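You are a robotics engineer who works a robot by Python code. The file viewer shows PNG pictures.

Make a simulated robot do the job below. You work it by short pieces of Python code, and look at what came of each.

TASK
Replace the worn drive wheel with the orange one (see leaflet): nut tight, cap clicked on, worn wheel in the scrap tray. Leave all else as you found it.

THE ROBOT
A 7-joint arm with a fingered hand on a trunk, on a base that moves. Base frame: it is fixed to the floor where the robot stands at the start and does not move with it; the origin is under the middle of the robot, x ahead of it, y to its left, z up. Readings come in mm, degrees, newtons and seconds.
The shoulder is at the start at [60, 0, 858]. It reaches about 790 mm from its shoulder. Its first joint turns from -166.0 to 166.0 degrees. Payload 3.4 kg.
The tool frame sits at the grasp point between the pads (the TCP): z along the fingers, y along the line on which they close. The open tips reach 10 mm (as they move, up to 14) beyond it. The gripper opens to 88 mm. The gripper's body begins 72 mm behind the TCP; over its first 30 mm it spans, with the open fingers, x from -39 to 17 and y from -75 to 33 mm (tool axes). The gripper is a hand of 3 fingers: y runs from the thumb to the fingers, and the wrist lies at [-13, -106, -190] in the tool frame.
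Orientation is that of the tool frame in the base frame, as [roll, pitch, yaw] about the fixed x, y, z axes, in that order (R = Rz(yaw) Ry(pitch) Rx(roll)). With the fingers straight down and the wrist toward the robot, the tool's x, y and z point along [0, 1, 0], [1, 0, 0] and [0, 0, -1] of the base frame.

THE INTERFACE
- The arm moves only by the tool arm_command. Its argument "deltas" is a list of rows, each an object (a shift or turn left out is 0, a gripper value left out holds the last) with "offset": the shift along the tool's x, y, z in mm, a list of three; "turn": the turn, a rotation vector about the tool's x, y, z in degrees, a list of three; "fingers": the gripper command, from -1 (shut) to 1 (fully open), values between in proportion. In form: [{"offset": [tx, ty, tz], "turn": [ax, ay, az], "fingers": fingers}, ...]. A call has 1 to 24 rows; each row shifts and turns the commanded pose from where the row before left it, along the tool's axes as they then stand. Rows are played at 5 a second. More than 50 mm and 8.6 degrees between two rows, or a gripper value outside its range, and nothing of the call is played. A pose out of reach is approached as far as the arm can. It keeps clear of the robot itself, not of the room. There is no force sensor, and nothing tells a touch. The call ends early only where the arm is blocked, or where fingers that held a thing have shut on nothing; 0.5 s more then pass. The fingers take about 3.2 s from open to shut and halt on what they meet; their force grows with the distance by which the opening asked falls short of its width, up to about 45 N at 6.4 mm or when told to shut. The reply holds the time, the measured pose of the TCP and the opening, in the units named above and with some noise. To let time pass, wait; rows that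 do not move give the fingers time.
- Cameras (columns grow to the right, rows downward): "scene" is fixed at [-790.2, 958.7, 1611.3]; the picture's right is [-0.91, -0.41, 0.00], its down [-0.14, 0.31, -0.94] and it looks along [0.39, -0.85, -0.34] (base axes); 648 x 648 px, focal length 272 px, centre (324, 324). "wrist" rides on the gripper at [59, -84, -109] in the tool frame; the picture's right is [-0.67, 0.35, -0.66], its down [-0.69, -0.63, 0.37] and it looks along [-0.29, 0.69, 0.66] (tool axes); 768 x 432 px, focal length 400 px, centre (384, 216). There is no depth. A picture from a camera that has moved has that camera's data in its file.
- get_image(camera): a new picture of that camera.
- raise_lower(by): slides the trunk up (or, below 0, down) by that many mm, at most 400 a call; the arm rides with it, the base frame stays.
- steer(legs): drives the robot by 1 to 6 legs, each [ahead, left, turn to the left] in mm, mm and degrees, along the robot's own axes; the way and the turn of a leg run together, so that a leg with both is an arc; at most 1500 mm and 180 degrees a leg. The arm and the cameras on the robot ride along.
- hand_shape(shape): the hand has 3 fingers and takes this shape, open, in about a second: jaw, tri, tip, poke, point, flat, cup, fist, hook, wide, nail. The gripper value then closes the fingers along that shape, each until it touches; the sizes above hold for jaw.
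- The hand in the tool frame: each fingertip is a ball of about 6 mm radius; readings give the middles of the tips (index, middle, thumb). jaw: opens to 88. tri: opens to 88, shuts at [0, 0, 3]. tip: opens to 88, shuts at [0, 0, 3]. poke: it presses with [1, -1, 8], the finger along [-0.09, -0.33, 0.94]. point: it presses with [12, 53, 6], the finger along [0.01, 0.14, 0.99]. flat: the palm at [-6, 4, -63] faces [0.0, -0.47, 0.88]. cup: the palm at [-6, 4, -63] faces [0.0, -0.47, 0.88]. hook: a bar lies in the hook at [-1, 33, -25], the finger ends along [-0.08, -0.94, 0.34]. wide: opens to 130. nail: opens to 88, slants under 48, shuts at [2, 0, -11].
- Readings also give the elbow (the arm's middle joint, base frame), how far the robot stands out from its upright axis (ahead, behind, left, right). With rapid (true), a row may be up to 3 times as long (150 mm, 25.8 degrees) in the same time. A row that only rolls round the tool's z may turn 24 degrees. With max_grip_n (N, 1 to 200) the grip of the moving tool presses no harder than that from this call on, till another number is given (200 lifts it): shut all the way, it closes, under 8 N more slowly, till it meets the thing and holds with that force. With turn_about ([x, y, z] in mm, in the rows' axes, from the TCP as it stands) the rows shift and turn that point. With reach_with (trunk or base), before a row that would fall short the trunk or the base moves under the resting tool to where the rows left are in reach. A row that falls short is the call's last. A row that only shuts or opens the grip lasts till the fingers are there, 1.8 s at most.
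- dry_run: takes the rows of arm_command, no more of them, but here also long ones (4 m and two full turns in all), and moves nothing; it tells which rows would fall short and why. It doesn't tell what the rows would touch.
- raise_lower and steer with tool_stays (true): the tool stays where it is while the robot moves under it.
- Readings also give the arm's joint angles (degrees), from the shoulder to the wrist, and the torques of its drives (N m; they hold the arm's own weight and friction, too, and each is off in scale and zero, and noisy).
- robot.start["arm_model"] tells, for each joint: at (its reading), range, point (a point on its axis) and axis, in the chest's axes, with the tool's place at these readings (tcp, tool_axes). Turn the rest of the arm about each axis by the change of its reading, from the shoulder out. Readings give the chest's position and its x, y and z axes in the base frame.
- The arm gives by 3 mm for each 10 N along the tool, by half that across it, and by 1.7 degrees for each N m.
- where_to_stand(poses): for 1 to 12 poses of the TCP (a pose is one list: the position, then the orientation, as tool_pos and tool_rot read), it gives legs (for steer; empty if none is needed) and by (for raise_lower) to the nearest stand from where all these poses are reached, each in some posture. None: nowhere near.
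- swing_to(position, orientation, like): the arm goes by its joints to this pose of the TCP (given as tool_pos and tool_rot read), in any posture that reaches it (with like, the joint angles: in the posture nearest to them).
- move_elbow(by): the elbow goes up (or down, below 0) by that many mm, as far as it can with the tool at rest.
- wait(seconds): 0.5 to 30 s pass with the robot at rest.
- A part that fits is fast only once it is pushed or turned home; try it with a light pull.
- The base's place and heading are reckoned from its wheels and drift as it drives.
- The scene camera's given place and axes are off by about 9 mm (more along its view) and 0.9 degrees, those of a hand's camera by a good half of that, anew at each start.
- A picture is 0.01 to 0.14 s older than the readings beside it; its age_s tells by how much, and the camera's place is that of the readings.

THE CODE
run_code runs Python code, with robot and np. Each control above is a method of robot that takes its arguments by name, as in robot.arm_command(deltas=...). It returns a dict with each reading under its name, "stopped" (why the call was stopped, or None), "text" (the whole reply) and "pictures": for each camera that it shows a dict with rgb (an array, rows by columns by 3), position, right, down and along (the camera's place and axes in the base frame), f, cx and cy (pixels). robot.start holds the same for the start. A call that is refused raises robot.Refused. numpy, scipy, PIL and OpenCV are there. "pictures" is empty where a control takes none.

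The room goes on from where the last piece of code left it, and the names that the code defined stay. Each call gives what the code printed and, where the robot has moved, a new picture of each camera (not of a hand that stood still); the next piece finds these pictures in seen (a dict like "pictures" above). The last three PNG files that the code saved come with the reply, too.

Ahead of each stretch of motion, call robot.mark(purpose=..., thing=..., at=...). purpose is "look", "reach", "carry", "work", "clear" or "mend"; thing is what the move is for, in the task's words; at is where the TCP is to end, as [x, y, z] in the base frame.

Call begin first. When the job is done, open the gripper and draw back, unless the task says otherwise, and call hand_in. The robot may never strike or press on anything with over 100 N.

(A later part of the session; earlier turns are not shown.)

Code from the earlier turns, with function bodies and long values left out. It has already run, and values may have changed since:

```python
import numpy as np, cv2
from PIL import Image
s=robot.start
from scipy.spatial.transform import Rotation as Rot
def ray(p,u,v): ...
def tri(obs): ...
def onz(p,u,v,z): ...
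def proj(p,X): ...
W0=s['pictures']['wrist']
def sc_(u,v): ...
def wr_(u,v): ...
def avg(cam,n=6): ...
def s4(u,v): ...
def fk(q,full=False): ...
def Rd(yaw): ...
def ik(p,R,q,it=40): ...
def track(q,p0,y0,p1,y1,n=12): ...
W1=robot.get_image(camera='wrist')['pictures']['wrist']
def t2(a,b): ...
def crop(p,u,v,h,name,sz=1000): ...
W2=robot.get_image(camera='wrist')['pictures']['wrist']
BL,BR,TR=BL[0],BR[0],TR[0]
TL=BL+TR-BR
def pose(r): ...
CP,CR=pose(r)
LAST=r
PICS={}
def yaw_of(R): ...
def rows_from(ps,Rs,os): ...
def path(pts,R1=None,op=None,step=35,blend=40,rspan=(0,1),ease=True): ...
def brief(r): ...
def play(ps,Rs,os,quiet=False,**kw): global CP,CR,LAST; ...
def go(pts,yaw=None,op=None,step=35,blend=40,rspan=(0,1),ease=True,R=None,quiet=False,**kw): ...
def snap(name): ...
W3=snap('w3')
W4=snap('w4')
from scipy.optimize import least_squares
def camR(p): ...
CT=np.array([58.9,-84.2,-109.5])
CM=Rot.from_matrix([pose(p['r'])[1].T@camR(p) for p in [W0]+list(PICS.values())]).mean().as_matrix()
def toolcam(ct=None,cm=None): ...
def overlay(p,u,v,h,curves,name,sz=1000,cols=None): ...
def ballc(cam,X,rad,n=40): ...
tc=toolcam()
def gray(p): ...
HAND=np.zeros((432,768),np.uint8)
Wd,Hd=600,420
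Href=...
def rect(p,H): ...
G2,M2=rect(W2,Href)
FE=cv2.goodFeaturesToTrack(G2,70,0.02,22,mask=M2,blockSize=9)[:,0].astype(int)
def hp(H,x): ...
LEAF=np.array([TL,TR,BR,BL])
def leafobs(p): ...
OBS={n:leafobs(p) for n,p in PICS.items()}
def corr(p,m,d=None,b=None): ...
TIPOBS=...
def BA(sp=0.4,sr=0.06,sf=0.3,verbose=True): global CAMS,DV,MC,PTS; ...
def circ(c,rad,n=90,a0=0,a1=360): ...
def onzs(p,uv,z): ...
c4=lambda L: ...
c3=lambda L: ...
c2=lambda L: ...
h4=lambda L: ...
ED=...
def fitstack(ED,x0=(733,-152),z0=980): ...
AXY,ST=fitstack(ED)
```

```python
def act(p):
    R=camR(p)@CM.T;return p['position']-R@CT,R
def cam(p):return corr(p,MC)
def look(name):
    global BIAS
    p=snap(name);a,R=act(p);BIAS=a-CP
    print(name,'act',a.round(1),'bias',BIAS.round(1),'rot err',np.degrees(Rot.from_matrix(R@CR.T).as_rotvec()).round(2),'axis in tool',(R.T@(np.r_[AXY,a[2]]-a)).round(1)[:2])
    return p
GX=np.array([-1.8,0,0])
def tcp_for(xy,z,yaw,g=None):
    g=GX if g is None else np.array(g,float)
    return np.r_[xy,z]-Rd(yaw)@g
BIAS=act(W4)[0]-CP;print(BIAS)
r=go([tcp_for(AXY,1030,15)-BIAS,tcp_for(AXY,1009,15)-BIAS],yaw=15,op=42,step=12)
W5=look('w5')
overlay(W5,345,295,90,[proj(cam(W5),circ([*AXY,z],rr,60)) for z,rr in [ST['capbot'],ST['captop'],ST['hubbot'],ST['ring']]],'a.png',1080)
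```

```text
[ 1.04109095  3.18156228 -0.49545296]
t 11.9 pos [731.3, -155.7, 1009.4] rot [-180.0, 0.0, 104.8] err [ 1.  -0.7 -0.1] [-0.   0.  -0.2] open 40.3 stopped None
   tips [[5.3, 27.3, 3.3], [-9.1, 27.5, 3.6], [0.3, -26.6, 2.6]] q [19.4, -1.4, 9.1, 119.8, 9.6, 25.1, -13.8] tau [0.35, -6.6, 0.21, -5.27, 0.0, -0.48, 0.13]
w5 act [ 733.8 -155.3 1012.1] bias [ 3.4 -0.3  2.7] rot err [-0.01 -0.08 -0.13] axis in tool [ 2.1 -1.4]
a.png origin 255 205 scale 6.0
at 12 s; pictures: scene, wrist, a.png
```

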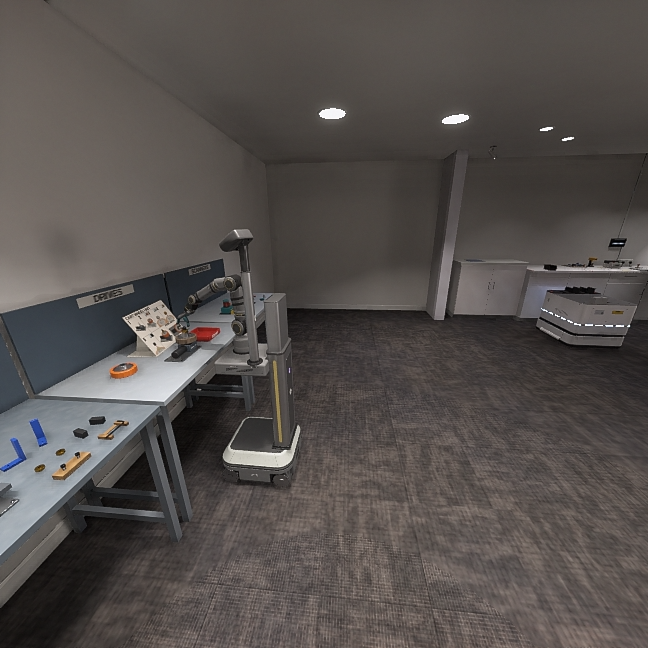

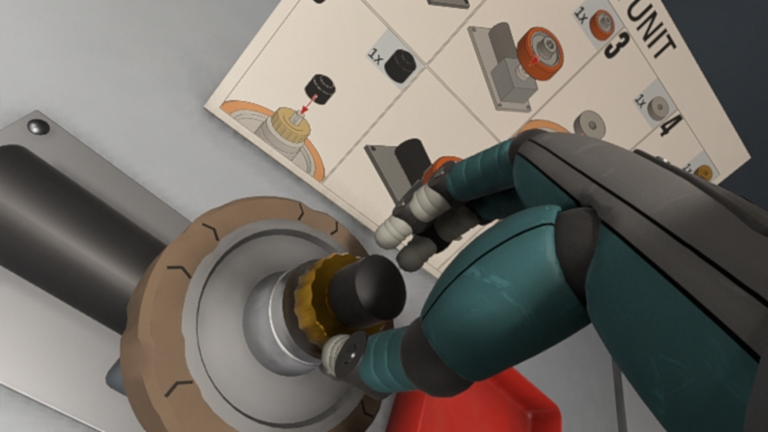

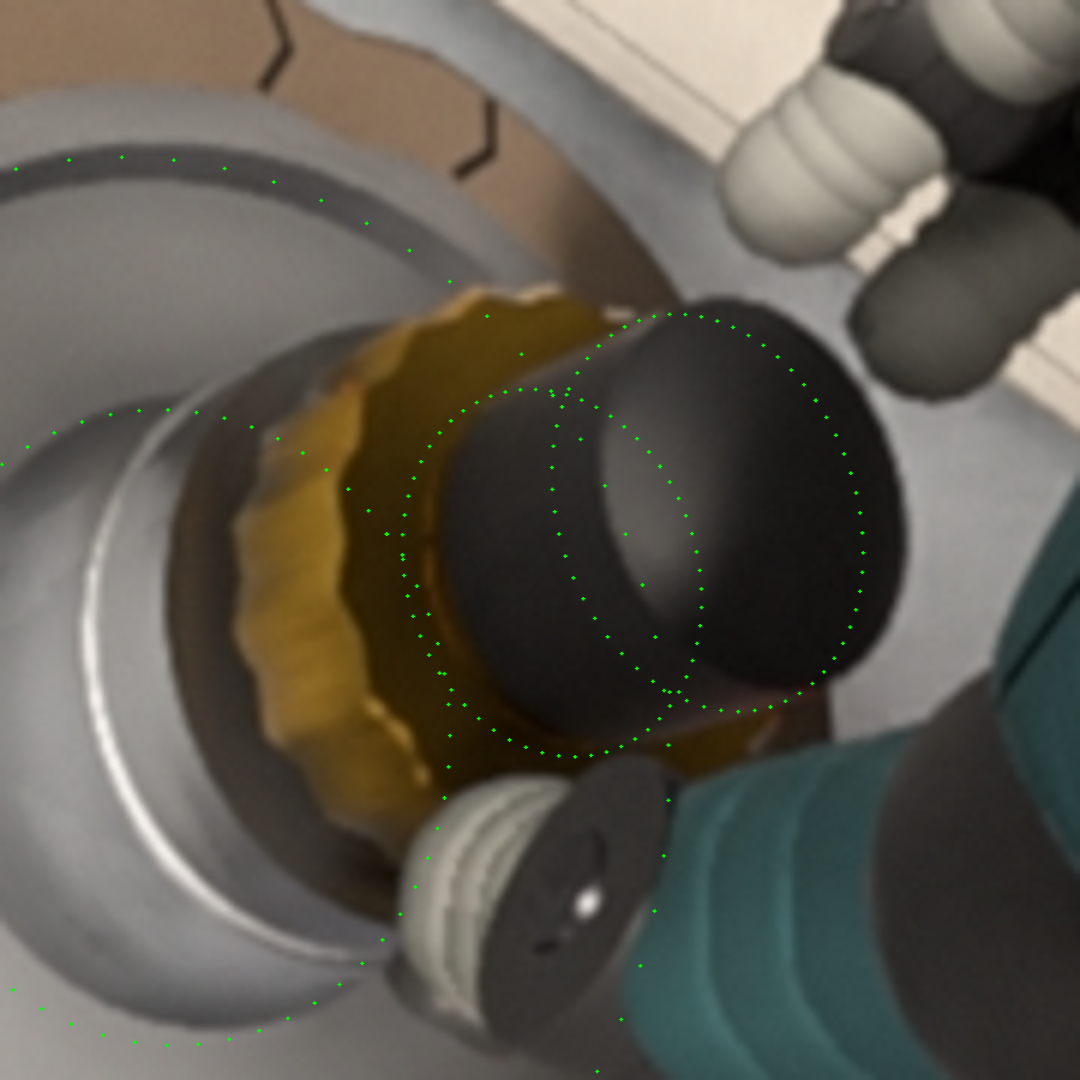

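```python
print(W5['position'],seen['wrist']['position'],[robot.get_image(camera='wrist')['pictures']['wrist']['position'] for i in range(3)])
# better leaflet corners from the fitted plane
LP=np.array([x for i,x in PTS.items() if i[0]=='L']);lc=LP.mean(0);ln=np.linalg.svd(LP-lc)[2][2]
def onpl(p,u,v):
    o,d=ray(p,u,v);return o+d*((lc-o)@ln)/(d@ln)
LEAF=np.array([onpl(CAMS['w2'],*q) for q in hp(Href,[[0,0],[Wd,0],[Wd,Hd],[0,Hd]])]);print(LEAF.round(),np.std((LP-lc)@ln))
OBS['w5']=leafobs(cam(W5));print(len(OBS['w5']))
OBS['w5'].update(kA=np.array([177,383]),kB=np.array([183,268]),kC=np.array([215,229.5]),kD=np.array([288,48])/6+[255,205],kE=np.array([491,152])/6+[255,205],sFL=np.array([39,127]))
BA(sp=1.0,sr=0.1)
for n in ('w2','w3','w4','w5'):
    p=PICS[n];a=act(corr(p,np.zeros(7),DV[n]))[0];print(n,'fit-CP',(a-p['CP']).round(1),'read-CP',(pose(p['r'])[0]-p['CP']).round(1),'cam-CP',(act(p)[0]-p['CP']).round(1))
crop(W5,110,250,150,'a.png',1200)
```

```text
[ 637.1 -119.9 1121.5] [ 637.1 -119.9 1121.5] [array([ 637.1, -119.9, 1121.5]), array([ 637.1, -119.9, 1121.5]), array([ 637.1, -119.9, 1121.5])]
[[ 970.   62. 1116.]
 [1152. -313. 1115.]
 [1016. -380.  854.]
 [ 832.   -2.  854.]] 0.2803574399302989
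24
mount [ 0.23  0.5   2.61  0.22 -0.19 -0.   -0.07] +- [0.54 0.7  3.3  0.21 0.16 0.23 0.26] base [ 2.81 -1.76 -0.24]
w2 [-0.75  0.28 -0.02  0.04  0.01  0.04] rms 0.07 79
w3 [ 1.25 -0.06 -0.3  -0.02 -0.03 -0.03] rms 0.17 36
w4 [ 0.55 -0.8   0.68 -0.01 -0.03  0.1 ] rms 0.12 34
w0 [-0.16 -0.02  0.05 -0.02 -0.03  0.06] rms 0.06 23
w1 [ 0.19  0.01  0.28  0.09 -0.03 -0.06] rms 0.09 61
w5 [-1.03  0.58 -0.69 -0.06  0.11 -0.09] rms 0.19 30
{'kA': [680.0, -141.2, 956.2], 'kB': [704.6, -107.5, 958.2], 'kC': [724.5, -100.7, 958.1], 'kD': [769.9, -114.7, 956.7], 'kE': [783.1, -132.1, 955.9], 'kF': [781.8, -179.0, 954.1], 'kG': [732.5, -207.7, 955.6], 'kH': [702.1, -198.5, 954.4], 'kI': [690.8, -186.9, 951.6], 'sFL': [728.9, 10.8, 857.1], 'sNL': [632.6, -23.2, 857.2], 'sNR': [703.1, -223.8, 856.9]}
w2 fit-CP [ 0.8 -0.8  0.7] read-CP [0. 0. 0.] cam-CP [ 1.5 -1.3  0.7]
w3 fit-CP [ 3.  -0.9  0.7] read-CP [ 3.4 -0.9  0.3] cam-CP [ 1.7 -0.7  0.9]
w4 fit-CP [1.7 2.5 0.2] read-CP [0.6 3.2 0.3] cam-CP [ 1.   3.2 -0.5]
w5 fit-CP [2.1 0.1 1.8] read-CP [ 1.  -0.7 -0.1] cam-CP [ 3.4 -0.3  2.7]
a.png origin -40 100 scale 4.0
at 12 s; pictures: a.png
```

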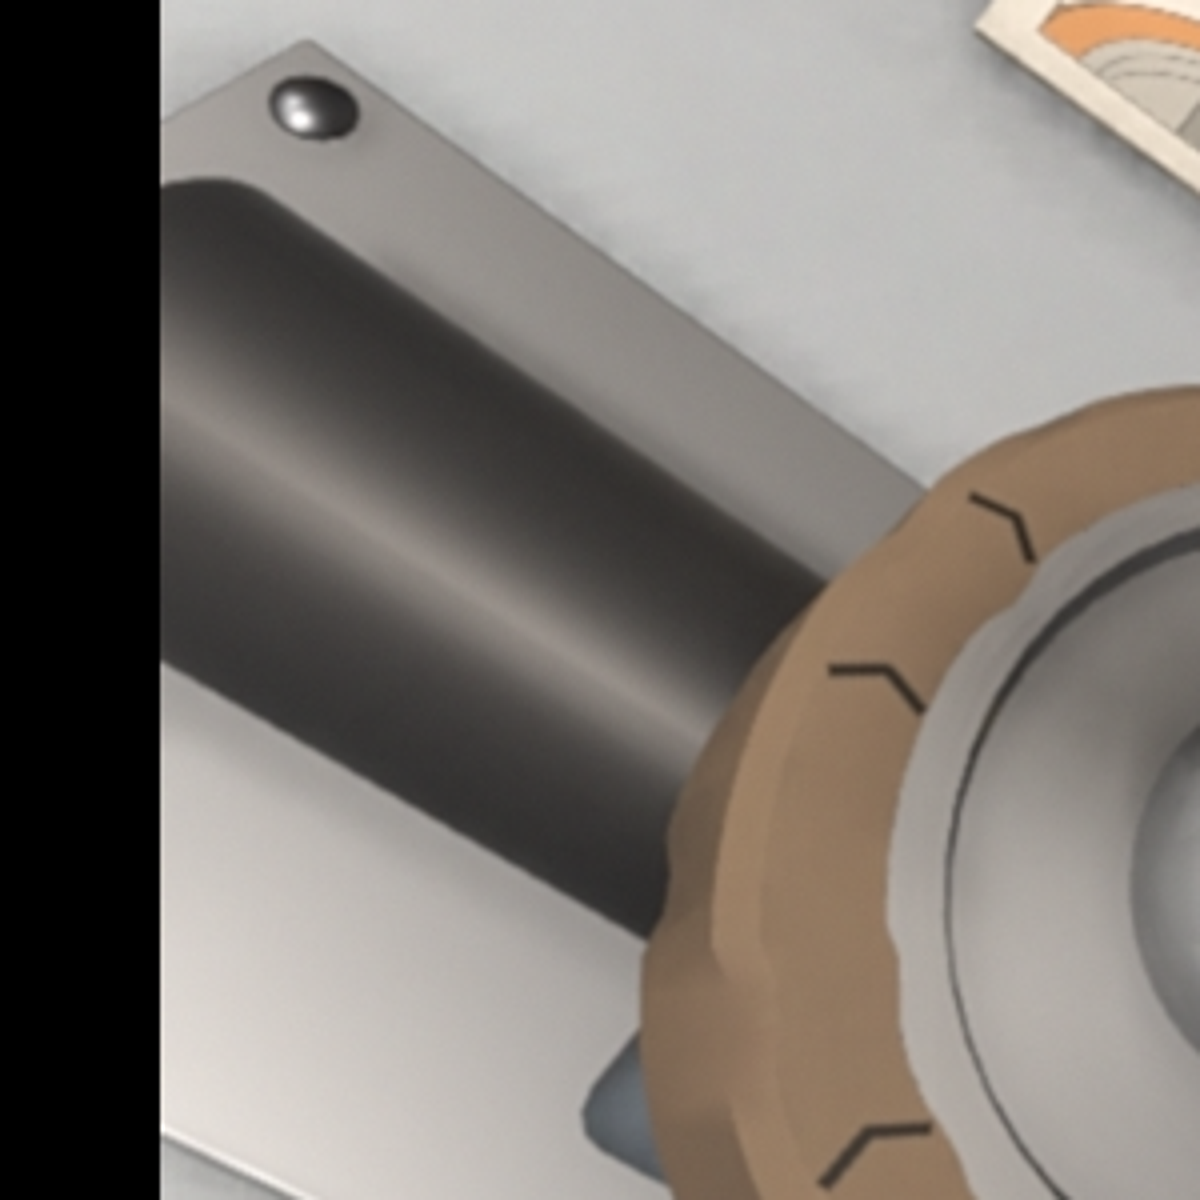

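```python
def fuse(p):
    if 'raw' in p or 'r' not in p:return p
    p['raw']={k:np.array(p[k]) for k in('position','right','down','along')}
    a,Ra=act(p);b,Rb=pose(p['r']);R=Rot.from_matrix([Ra,Rb]).mean().as_matrix();C=R@CM
    p.update(position=(a+b)/2+R@CT,right=C[:,0],down=C[:,1],along=C[:,2]);return p
for p in PICS.values():fuse(p)
c5b=lambda L:np.array(L)/4+[-40,100];c5=lambda L:np.array(L)/6+[255,205]
OBS['w5'].update(kA=c5b((870,1133)),kB=c5b((888,669)),kC=c5b((1018,515)),sFL=c5b((314,108)))
BA(sp=0.7,sr=0.07)
ED['capbot'].append(('w5',c5([(440,520),(455,440),(460,630),(520,710),(590,738)])))
ED['captop'].append(('w5',c5([(600,450),(620,570),(720,298),(820,335),(890,445),(908,540),(880,640)])))
ED['ring'].append(('w5',np.r_[c5b([(945,890),(965,740),(1030,628),(1120,553),(965,1030),(1030,1170)]),c5([(140,143),(300,165),(420,220)])]))
ED['hubbot'].append(('w5',np.r_[c5b([(1131,880),(1160,770),(1160,995)]),c5([(60,980),(210,1028),(330,1002)])]))
ED['hubtop'].append(('w5',c5([(90,630),(120,490),(120,790),(200,895),(300,952)])))
ED['washtop'].append(('w5',c5([(165,600),(195,460),(195,740),(270,850),(360,910)])))
ED['nuttop']=[('w3',c3([(690,282),(862,460),(800,550)])),('w4',np.array([(527,450),(530,560),(550,370),(610,300),(700,262),(590,690)])/6+[180,250]),('w5',c5([(342,470),(338,590),(362,400),(410,335),(480,288),(365,690),(425,775)]))]
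ED['nutbot']=[('w4',np.array([(450,490),(445,560),(480,390),(470,650),(520,720)])/6+[180,250]),('w5',c5([(237,530),(235,625),(262,440),(265,735),(330,820)])),('w3',c3([(550,435),(585,530),(640,560)]))]
AXY,ST=fitstack(ED)
def toolfit(n):return act(corr(PICS[n],np.zeros(7),DV[n]))
a,R=toolfit('w5');print('tool',a.round(1),'axis in tool',(R.T@(np.r_[AXY,a[2]]-a)).round(1))
overlay(W5,325,305,100,[proj(CAMS['w5'],circ([*AXY,z],rr,60)) for z,rr in ST.values()],'a.png',1200)
```

```text
mount [ 0.24  0.52  2.84  0.23 -0.2  -0.01 -0.09] +- [0.47 0.62 2.92 0.19 0.13 0.2  0.25] base [ 2.88 -1.14 -0.3 ]
w2 [-0.3   0.01  0.    0.01 -0.01  0.02] rms 0.07 79
w3 [ 0.17  0.03 -0.24 -0.01  0.01 -0.02] rms 0.17 36
w4 [ 0.46 -0.62  0.09 -0.02  0.01  0.05] rms 0.11 34
w0 [-0.23 -0.02  0.13 -0.03 -0.03  0.04] rms 0.07 23
w1 [ 0.25  0.01  0.06  0.07 -0.01 -0.04] rms 0.09 61
w5 [-0.33  0.58 -0.04 -0.02  0.02 -0.04] rms 0.21 30
{'kA': [679.6, -141.3, 956.3], 'kB': [704.4, -107.3, 957.3], 'kC': [724.3, -100.6, 957.6], 'kD': [769.5, -114.6, 956.3], 'kE': [782.8, -132.0, 955.5], 'kF': [781.4, -179.0, 953.9], 'kG': [732.2, -207.6, 955.5], 'kH': [701.8, -198.4, 954.3], 'kI': [690.5, -186.9, 951.6], 'sFL': [728.5, 10.7, 857.0], 'sNL': [632.3, -23.3, 857.1], 'sNR': [702.7, -223.8, 856.8]}
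axis [ 732.09 -153.71] rms 0.45
{'capbot': array([998.1,  11.5]), 'captop': array([1014.5,   11.9]), 'ring': array([955.3,  43.8]), 'hubbot': array([951.8,  23.8]), 'nuttop': array([996.8,  18.3]), 'hubtop': array([970.7,  21.3]), 'washtop': array([979.5,  20.5]), 'nutbot': array([984.9,  18.4])}
tool [ 732.1 -155.  1010.7] axis in tool [ 1.3  0.3 -0. ]
a.png origin 225 205 scale 6.0
at 12 s; pictures: a.png
```

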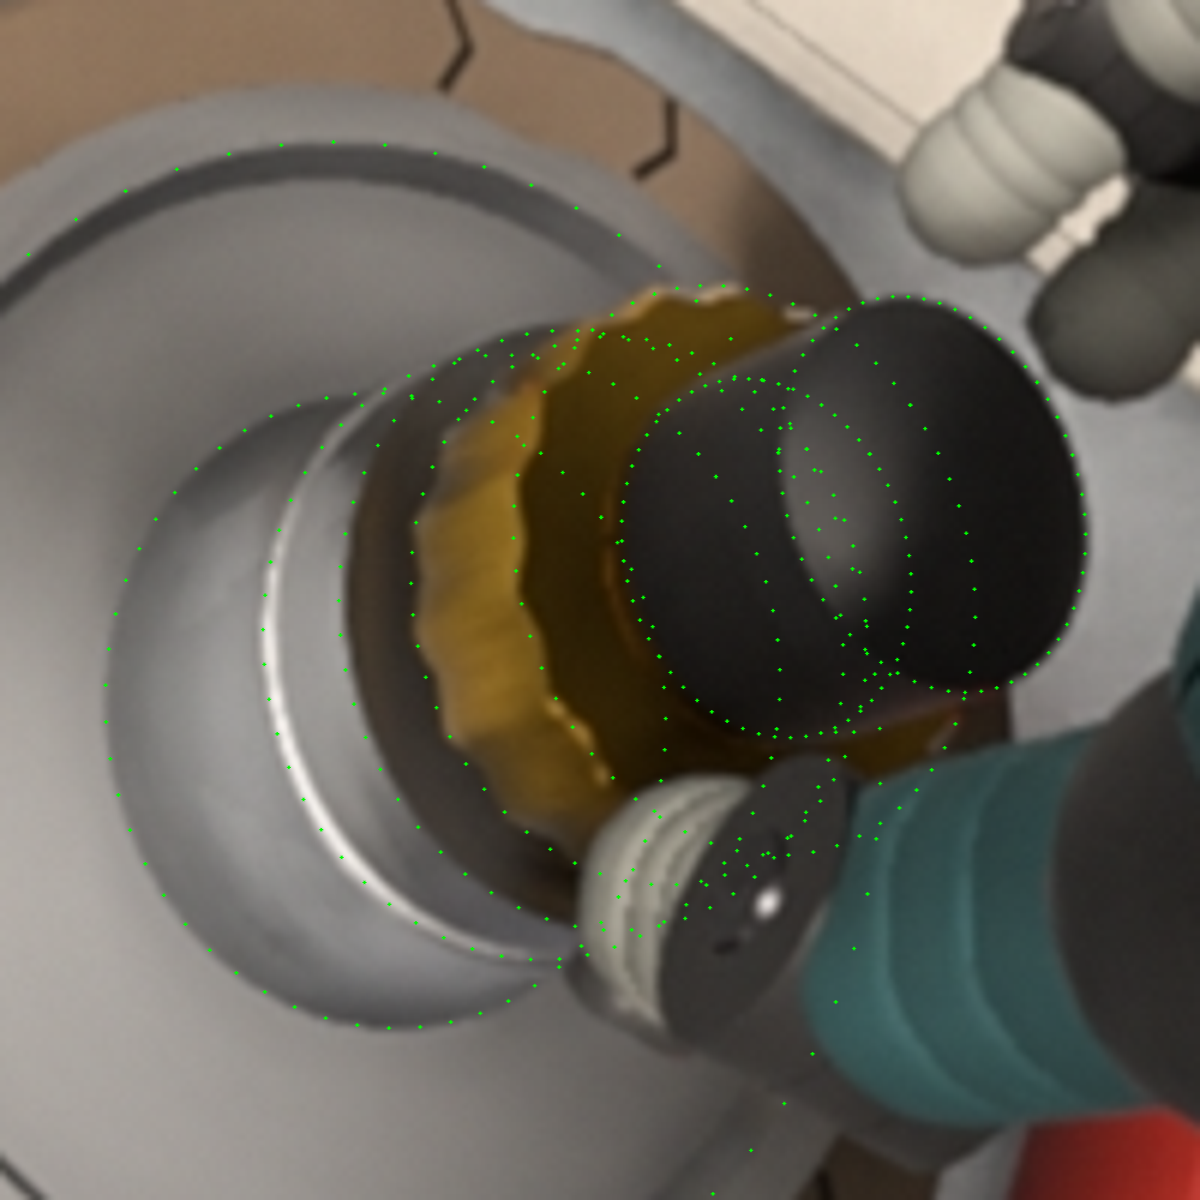

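```python
def grip(op,n=2,**kw):return play([CP.copy()]*n,[CR.copy()]*n,[op]*n,**kw)
p1=CP+CR@np.array([2.8,0.2,1.0])
r=play([p1,p1,p1,p1],[CR]*4,[36,0,0,0],max_grip_n=30)
def locate(name,extra=None,verbose=True):
    # pose of a new picture from the leaflet marks plus the readings
    global BIAS
    p=fuse(snap(name)) if name not in PICS else PICS[name]
    o=leafobs(cam(p));o.update(extra or {});OBSX[name]=o
    ids=[i for i in o if i in PTS];X=np.array([PTS[i] for i in ids]).reshape(-1,3);uv=np.array([o[i] for i in ids]).reshape(-1,2)
    so=least_squares(lambda d:np.r_[d/[.7,.7,.7,.07,.07,.07],((proj(corr(p,MC,d),X)-uv)/0.3).ravel()],np.zeros(6),loss='soft_l1',f_scale=2)
    DV[name]=so.x;CAMS[name]=corr(p,MC,so.x);a,R=toolfit(name);BIAS=a-p['CP']
    if verbose:print(name,len(ids),'marks; d',so.x.round(2),'tool',a.round(1),'bias',BIAS.round(1),'rot err',np.degrees(Rot.from_matrix(R@p['CR'].T).as_rotvec()).round(2),'axis in tool',(R.T@(np.r_[AXY,a[2]]-a)).round(1)[:2])
    return CAMS[name]
OBSX={}
W6=locate('w6')
overlay(W6,335,295,100,[proj(W6,circ([*AXY,z],rr,60)) for z,rr in [ST['capbot'],ST['captop'],ST['hubbot'],ST['ring']]],'a.png',1200)
```

```text
t 14.1 pos [731.5, -151.1, 1010.3] rot [179.9, 0.0, 104.7] err [1.7 1.1 1.8] [ 0.  -0.1 -0.3] open 11.2 stopped None
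   tips [[5.8, 8.3, 4.4], [-8.3, 11.0, 3.6], [0.7, -15.8, 2.7]] q [19.1, -1.3, 9.5, 120.1, 8.9, 24.5, -12.6] tau [0.68, -6.9, -0.03, -4.94, -0.08, 0.08, -0.04]
w6 24 marks; d [ 0.12 -0.29 -0.86 -0.03  0.01 -0.01] tool [ 732.3 -151.3 1009.2] bias [2.5 0.9 0.7] rot err [-0.01 -0.1  -0.3 ] axis in tool [-2.3 -0.8]
a.png origin 235 195 scale 6.0
at 14 s; pictures: scene, wrist, a.png
```

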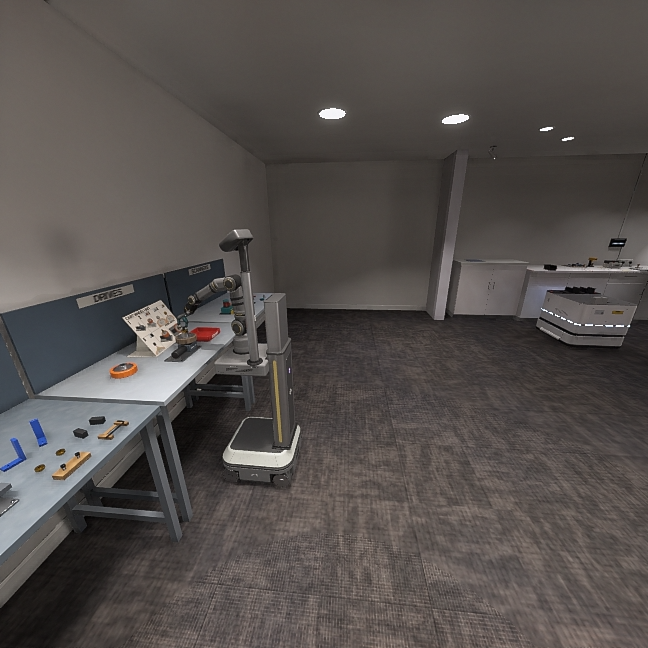

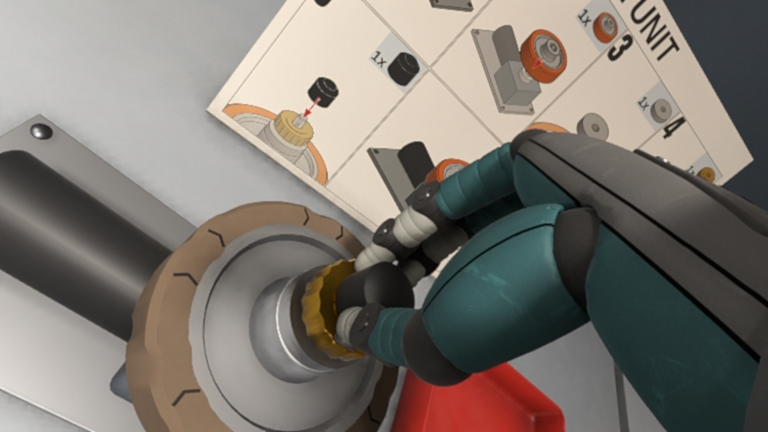

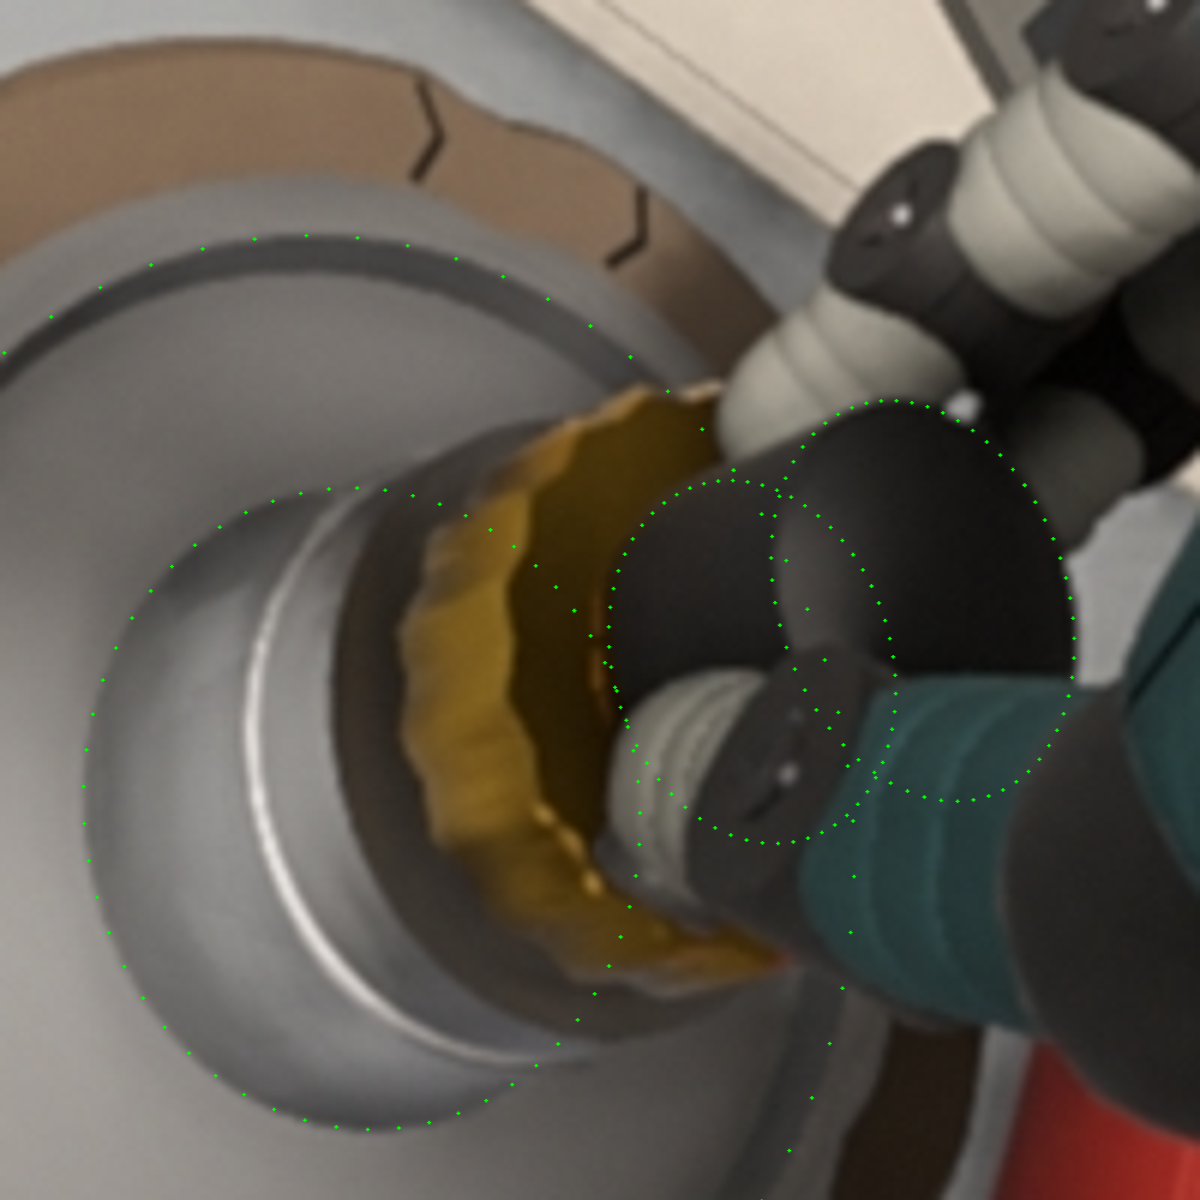

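```python
CAP_CP=CP.copy()
robot.mark(purpose='work',thing='cap',at=(CP+[0,0,38]).tolist())
r=go([CP+[0,0,38]],step=6)
W7=locate('w7')
a6,R6=toolfit('w6');tcm=corr(tc,MC)
def in_tool(n,X):
    a,R=toolfit(n);return (np.asarray(X)-a)@R
overlay(W7,325,315,100,[proj(tcm,in_tool('w6',circ([*AXY,z],rr,60))) for z,rr in [ST['capbot'],ST['captop']]]+[proj(W7,circ([*AXY,z],rr,60)) for z,rr in [ST['nuttop'],ST['ring']]],'a.png',1200)
```

```text
t 16.4 pos [731.1, -151.8, 1046.3] rot [-180.0, 0.0, 104.8] err [ 1.3  0.4 -0.2] [-0.   0.  -0.2] open 9.8 stopped None
   tips [[5.9, 7.9, 3.5], [-8.7, 11.2, 4.3], [0.2, -15.6, 2.5]] q [19.2, -4.0, 9.1, 115.6, 8.2, 31.8, -11.6] tau [0.45, -6.56, 0.18, -5.79, 0.06, -0.43, 0.11]
w7 28 marks; d [ 0.04  0.03  0.74 -0.02 -0.05  0.02] tool [ 731.9 -152.7 1046.8] bias [ 2.1 -0.5  0.3] rot err [-0.06 -0.07 -0.24] axis in tool [-1.  -0.1]
a.png origin 225 215 scale 6.0
at 16 s; pictures: scene, wrist, a.png
```

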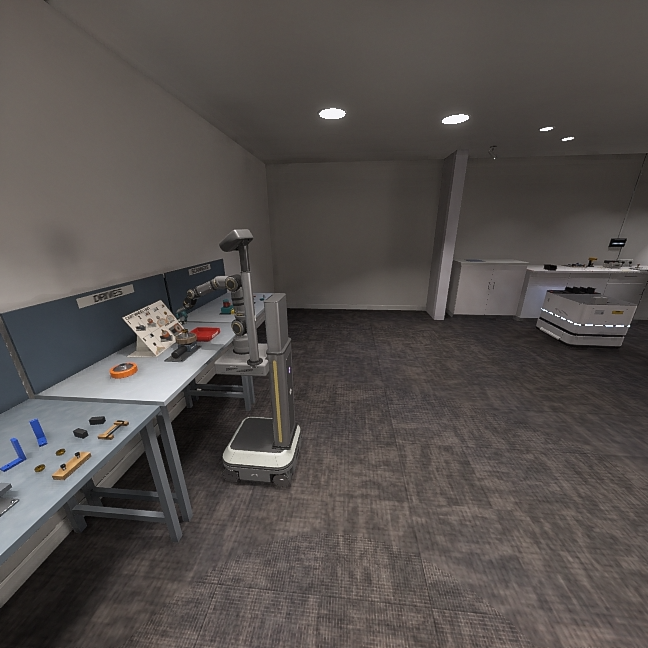

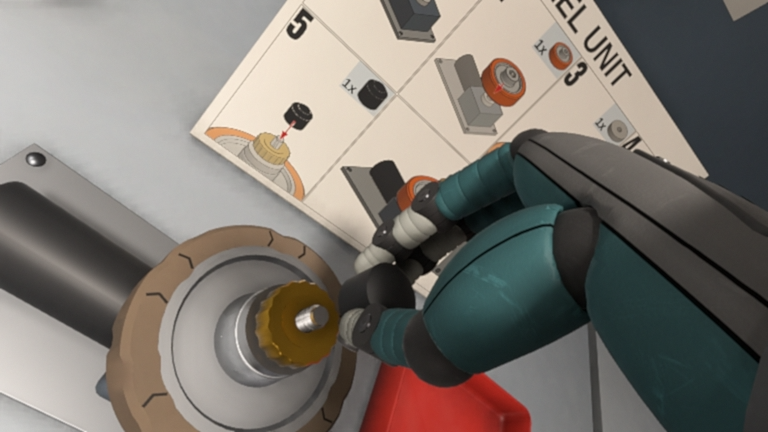

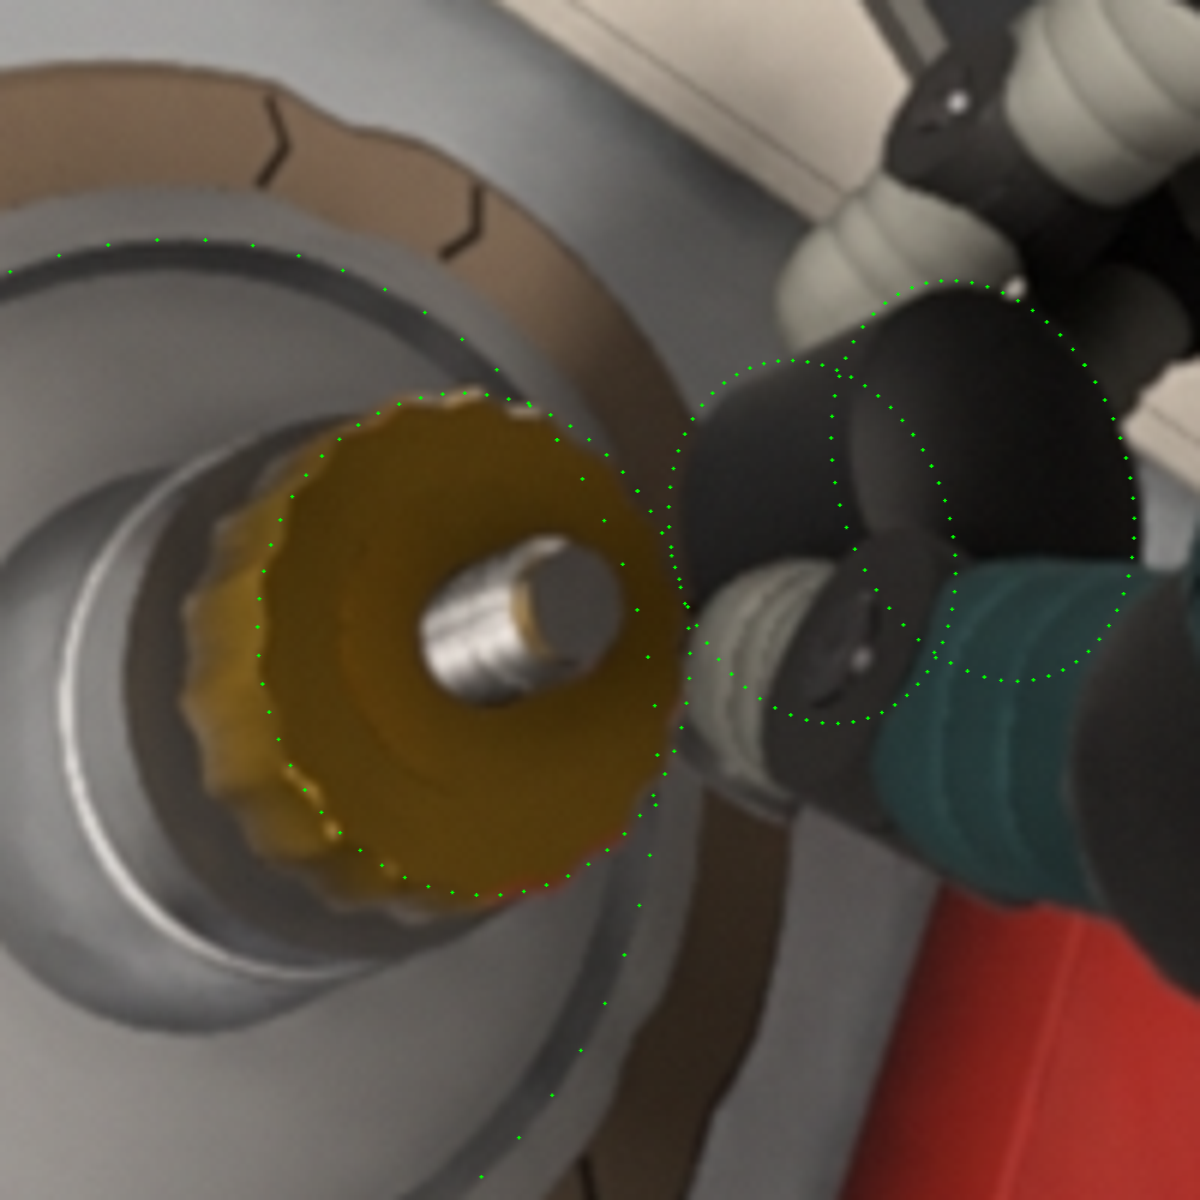

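```python
nv=np.array([0.9415,0.337]);lv=np.array([-0.337,0.9415])
def NL(n,l):return n*nv+l*lv
CH=np.array([261.2,-259.3,1057.2]);HD=18.57;RB=Rot.from_euler('z',HD,degrees=True).as_matrix()
def sim(ps,Rs,q=None):
    q=np.array(LAST['joint angles'] if q is None else q);out=[]
    for p,R in zip(ps,Rs):
        q,ok=ik(RB.T@(p-CH),RB.T@R,q);out.append((q.round(),ok))
    return out
for n_,l_,yw in [(570,-130,35),(620,-100,35),(650,-170,35),(650,-100,35),(515,-270,20),(620,-40,45)]:
    xy=NL(n_,l_);ps,Rs,os=path([[*xy,1047],[*xy,862]],Rd(yw),step=20);print(n_,l_,xy.round(),sim(ps,Rs)[-1])
xy=NL(570,-125)
d=robot.dry_run(deltas=rows_from(*path([[*xy,1040],[*xy,862]],Rd(35),step=35,blend=90)));print(d['text'])
c7=lambda L:np.array(L)/6+[225,215]
for z in (1006,1008,1010):print(z,onzs(W7,c7([(574,600)]),z))
print(LAST['text'])
```

```text
570 -130 [580.  70.] (array([   6.,   22.,   42.,  132., -105.,   23.,  112.]), True)
620 -100 [617. 115.] (array([-16.,  27.,  20., 117., -89.,  17.,  97.]), True)
650 -170 [669.  59.] (array([-29.,  25.,  -8., 118., -68.,   0.,  75.]), True)
650 -100 [646. 125.] (array([-21.,  30.,  12., 110., -76.,  14.,  84.]), True)
515 -270 [576. -81.] (array([  0.,  -2.,  16., 147.,  44., -12., -32.]), False)
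620 -40 [597. 171.] (array([-23.,  32.,  18., 109., -77.,  15.,  81.]), True)
every row is in reach
fingertips at the last pose, as now bent (base frame): [[583.0, 84.0, 858.0], [593.0, 74.0, 858.0], [567.0, 65.0, 860.0]]
1006 [[ 733.81156237 -154.20139191 1006.        ]]
1008 [[ 732.51076354 -153.71241494 1008.        ]]
1010 [[ 731.20996472 -153.22343797 1010.        ]]
time: 16.4
tool_pos: [731.1, -151.8, 1046.3]
tool_rot: [-180.0, 0.0, 104.8]
opening: 9.8
shape: jaw
fingertips: [[5.9, 7.9, 3.5], [-8.7, 11.2, 4.3], [0.2, -15.6, 2.5]]
joint angles: [19.2, -4.0, 9.1, 115.6, 8.2, 31.8, -11.6]
joint torques: [0.45, -6.56, 0.18, -5.79, 0.06, -0.43, 0.11]
elbow: [336.5, -235.0, 1318.8]
joints allow a turn about the tool's z of: [0.0, -130.0]
trunk travel left (down, up): [-531.0, 59.0]
robot x, y, heading: [263.0, -259.5, 18.3]
stands out: [523.0, 271.0, 275.0, 273.0]
chest position: [261.2, -260.8, 1057.5]
chest axes: [[0.948, 0.3184, 0.0005], [-0.3184, 0.948, -0.0005], [-0.0006, 0.0003, 1.0]]
at 16 s; pictures: scene, wrist
```

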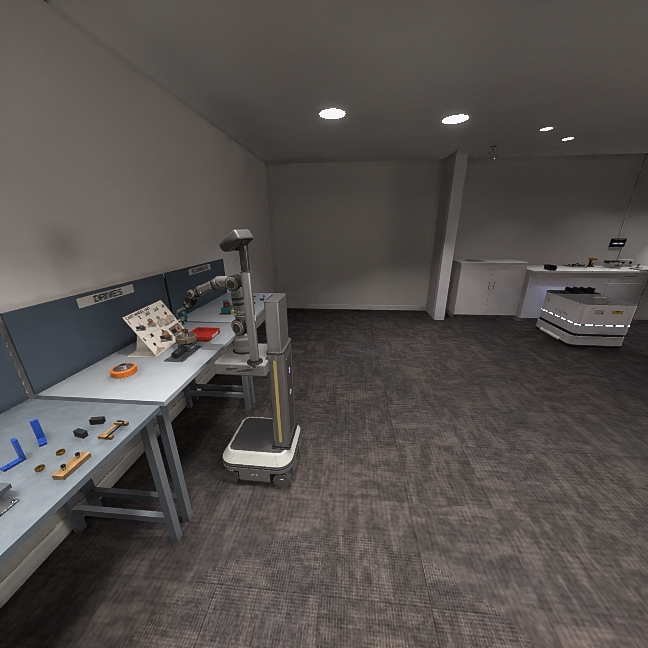

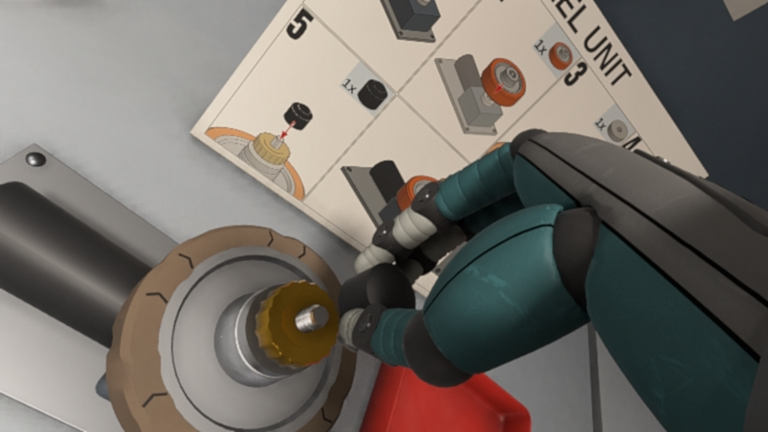

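```python
CAPXY=NL(575,-75)
robot.mark(purpose='carry',thing='cap',at=[*CAPXY,862])
r=go([[*CAPXY,1020],[*CAPXY,880]],yaw=20,step=35,blend=100)
W8=locate('w8')
Image.fromarray(W8['rgb']).resize((1536,864),Image.BICUBIC).save('b.png')
```

```text
t 20.0 pos [570.7, 124.4, 878.9] rot [-179.9, -0.4, 110.1] err [ 4.1  1.2 -1.1] [0.3 0.2 0.1] open 9.8 stopped None
   tips [[4.2, 7.1, 2.8], [-7.9, 12.6, 3.7], [-3.6, -15.5, 0.7]] q [-8.6, 27.5, 40.4, 118.7, -83.3, 39.7, 108.7] tau [0.05, -8.63, 1.55, -4.18, -0.36, 0.16, 0.1]
w8 0 marks; d [0. 0. 0. 0. 0. 0.] tool [570.9 124.5 879.2] bias [ 4.2  1.3 -0.8] rot err [0.25 0.19 0.04] axis in tool [-316.6   56.1]
at 20 s; pictures: scene, wrist, b.png
```

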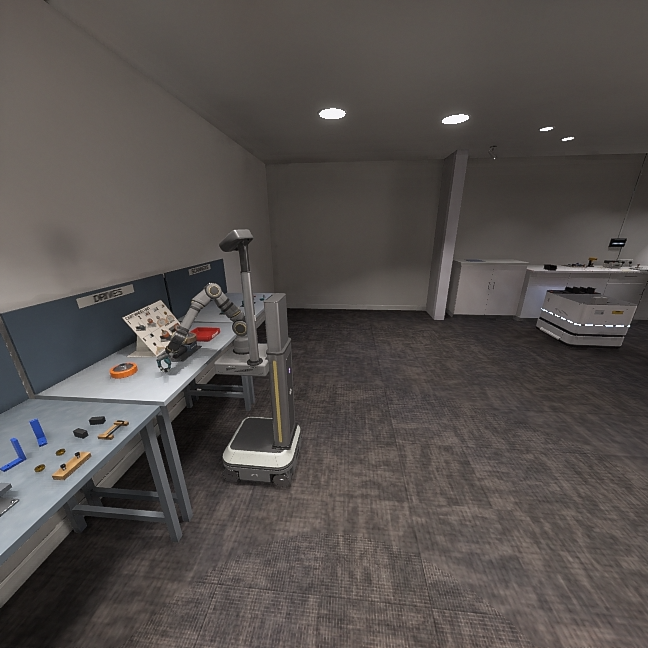

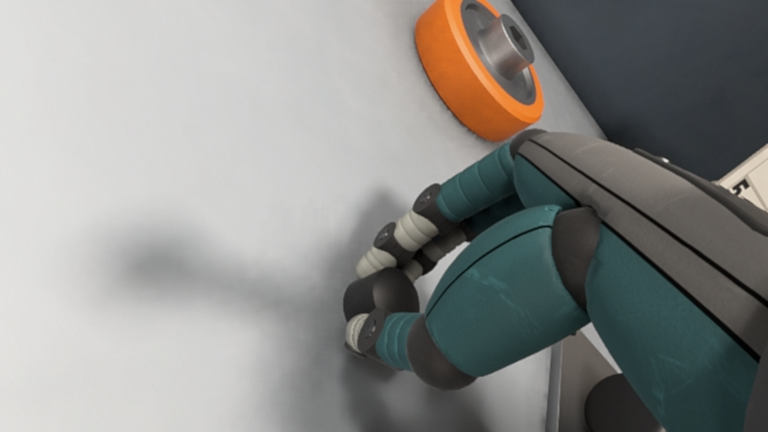

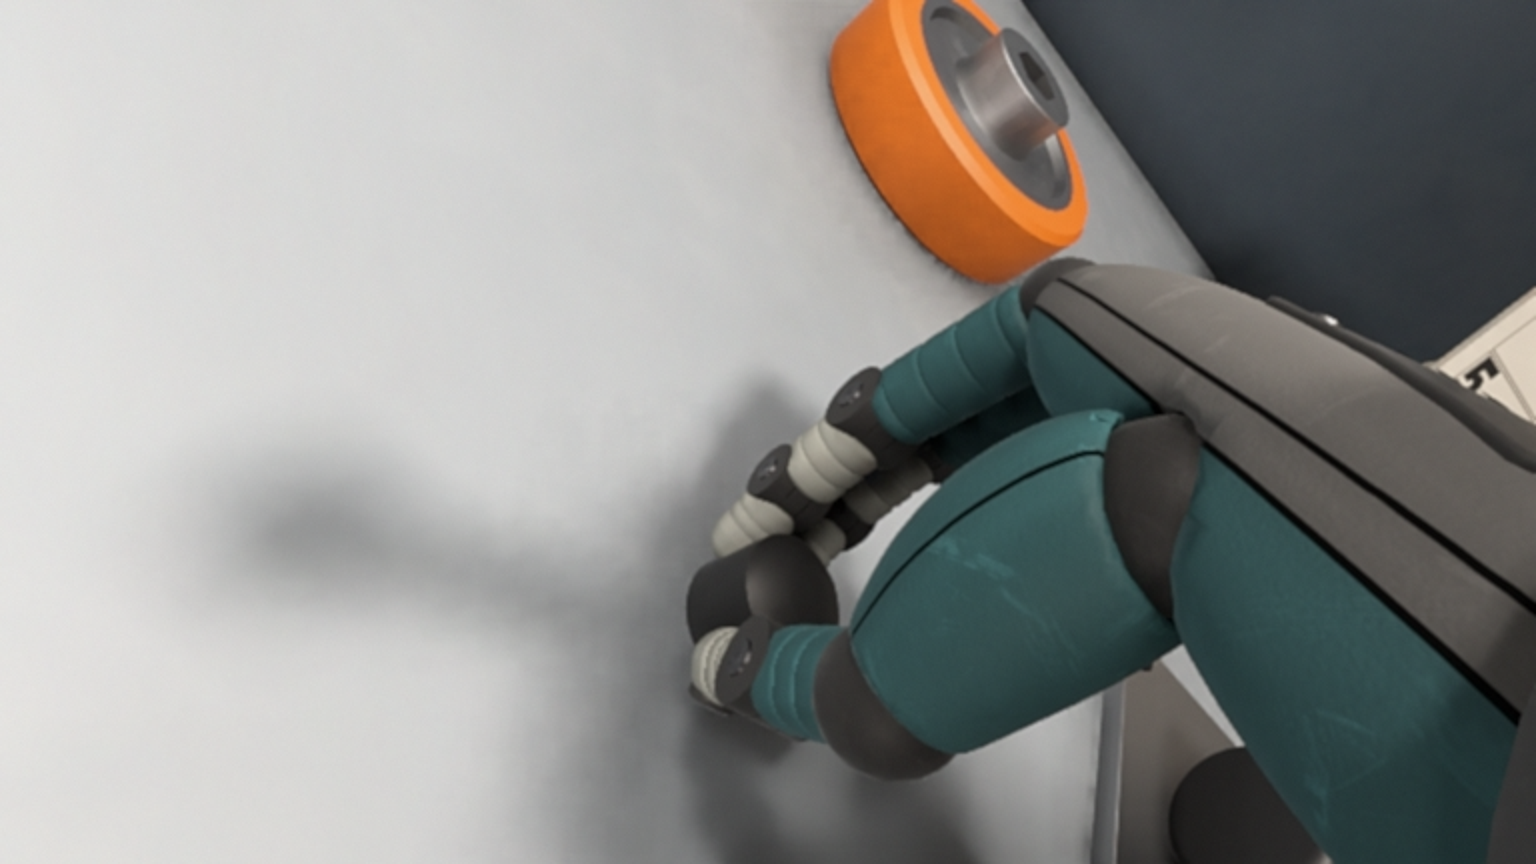

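```python
crop(W8,380,305,60,'a.png',960)
crop(W8,480,72,75,'b.png',1200)
crop(W3,162,50,66,'c.png',1056)
# plate's left end: top edge and bottom edge in w8
A=onz(CAMS['w5'],*c5b((305,39)),855);B=onz(CAMS['w3'],-1,187,855);print(A,B,A[:2]@lv,B[:2]@lv)
for uv in [(553,345),(549.5,400),(550.5,345),(545,400),(560,400)]:
    o,d=ray(W8,*uv);t=(A[:2]@lv-o[:2]@lv)/(d[:2]@lv);print(uv,(o+d*t).round(1))
```

```text
a.png origin 320 245 scale 8.0
b.png origin 405 -3 scale 8.0
c.png origin 96 -16 scale 8.0
[733.9  22.2 855. ] [624.7 -18.4 855. ] -226.42300000000003 -227.84750000000003
(553, 345) [706.2  12.3 851.1]
(549.5, 400) [ 6.695e+02 -8.000e-01  8.515e+02]
(550.5, 345) [706.5  12.4 849.3]
(545, 400) [ 6.697e+02 -8.000e-01  8.485e+02]
(560, 400) [669.1  -1.  858.2]
at 20 s; pictures: a.png, b.png, c.png
```

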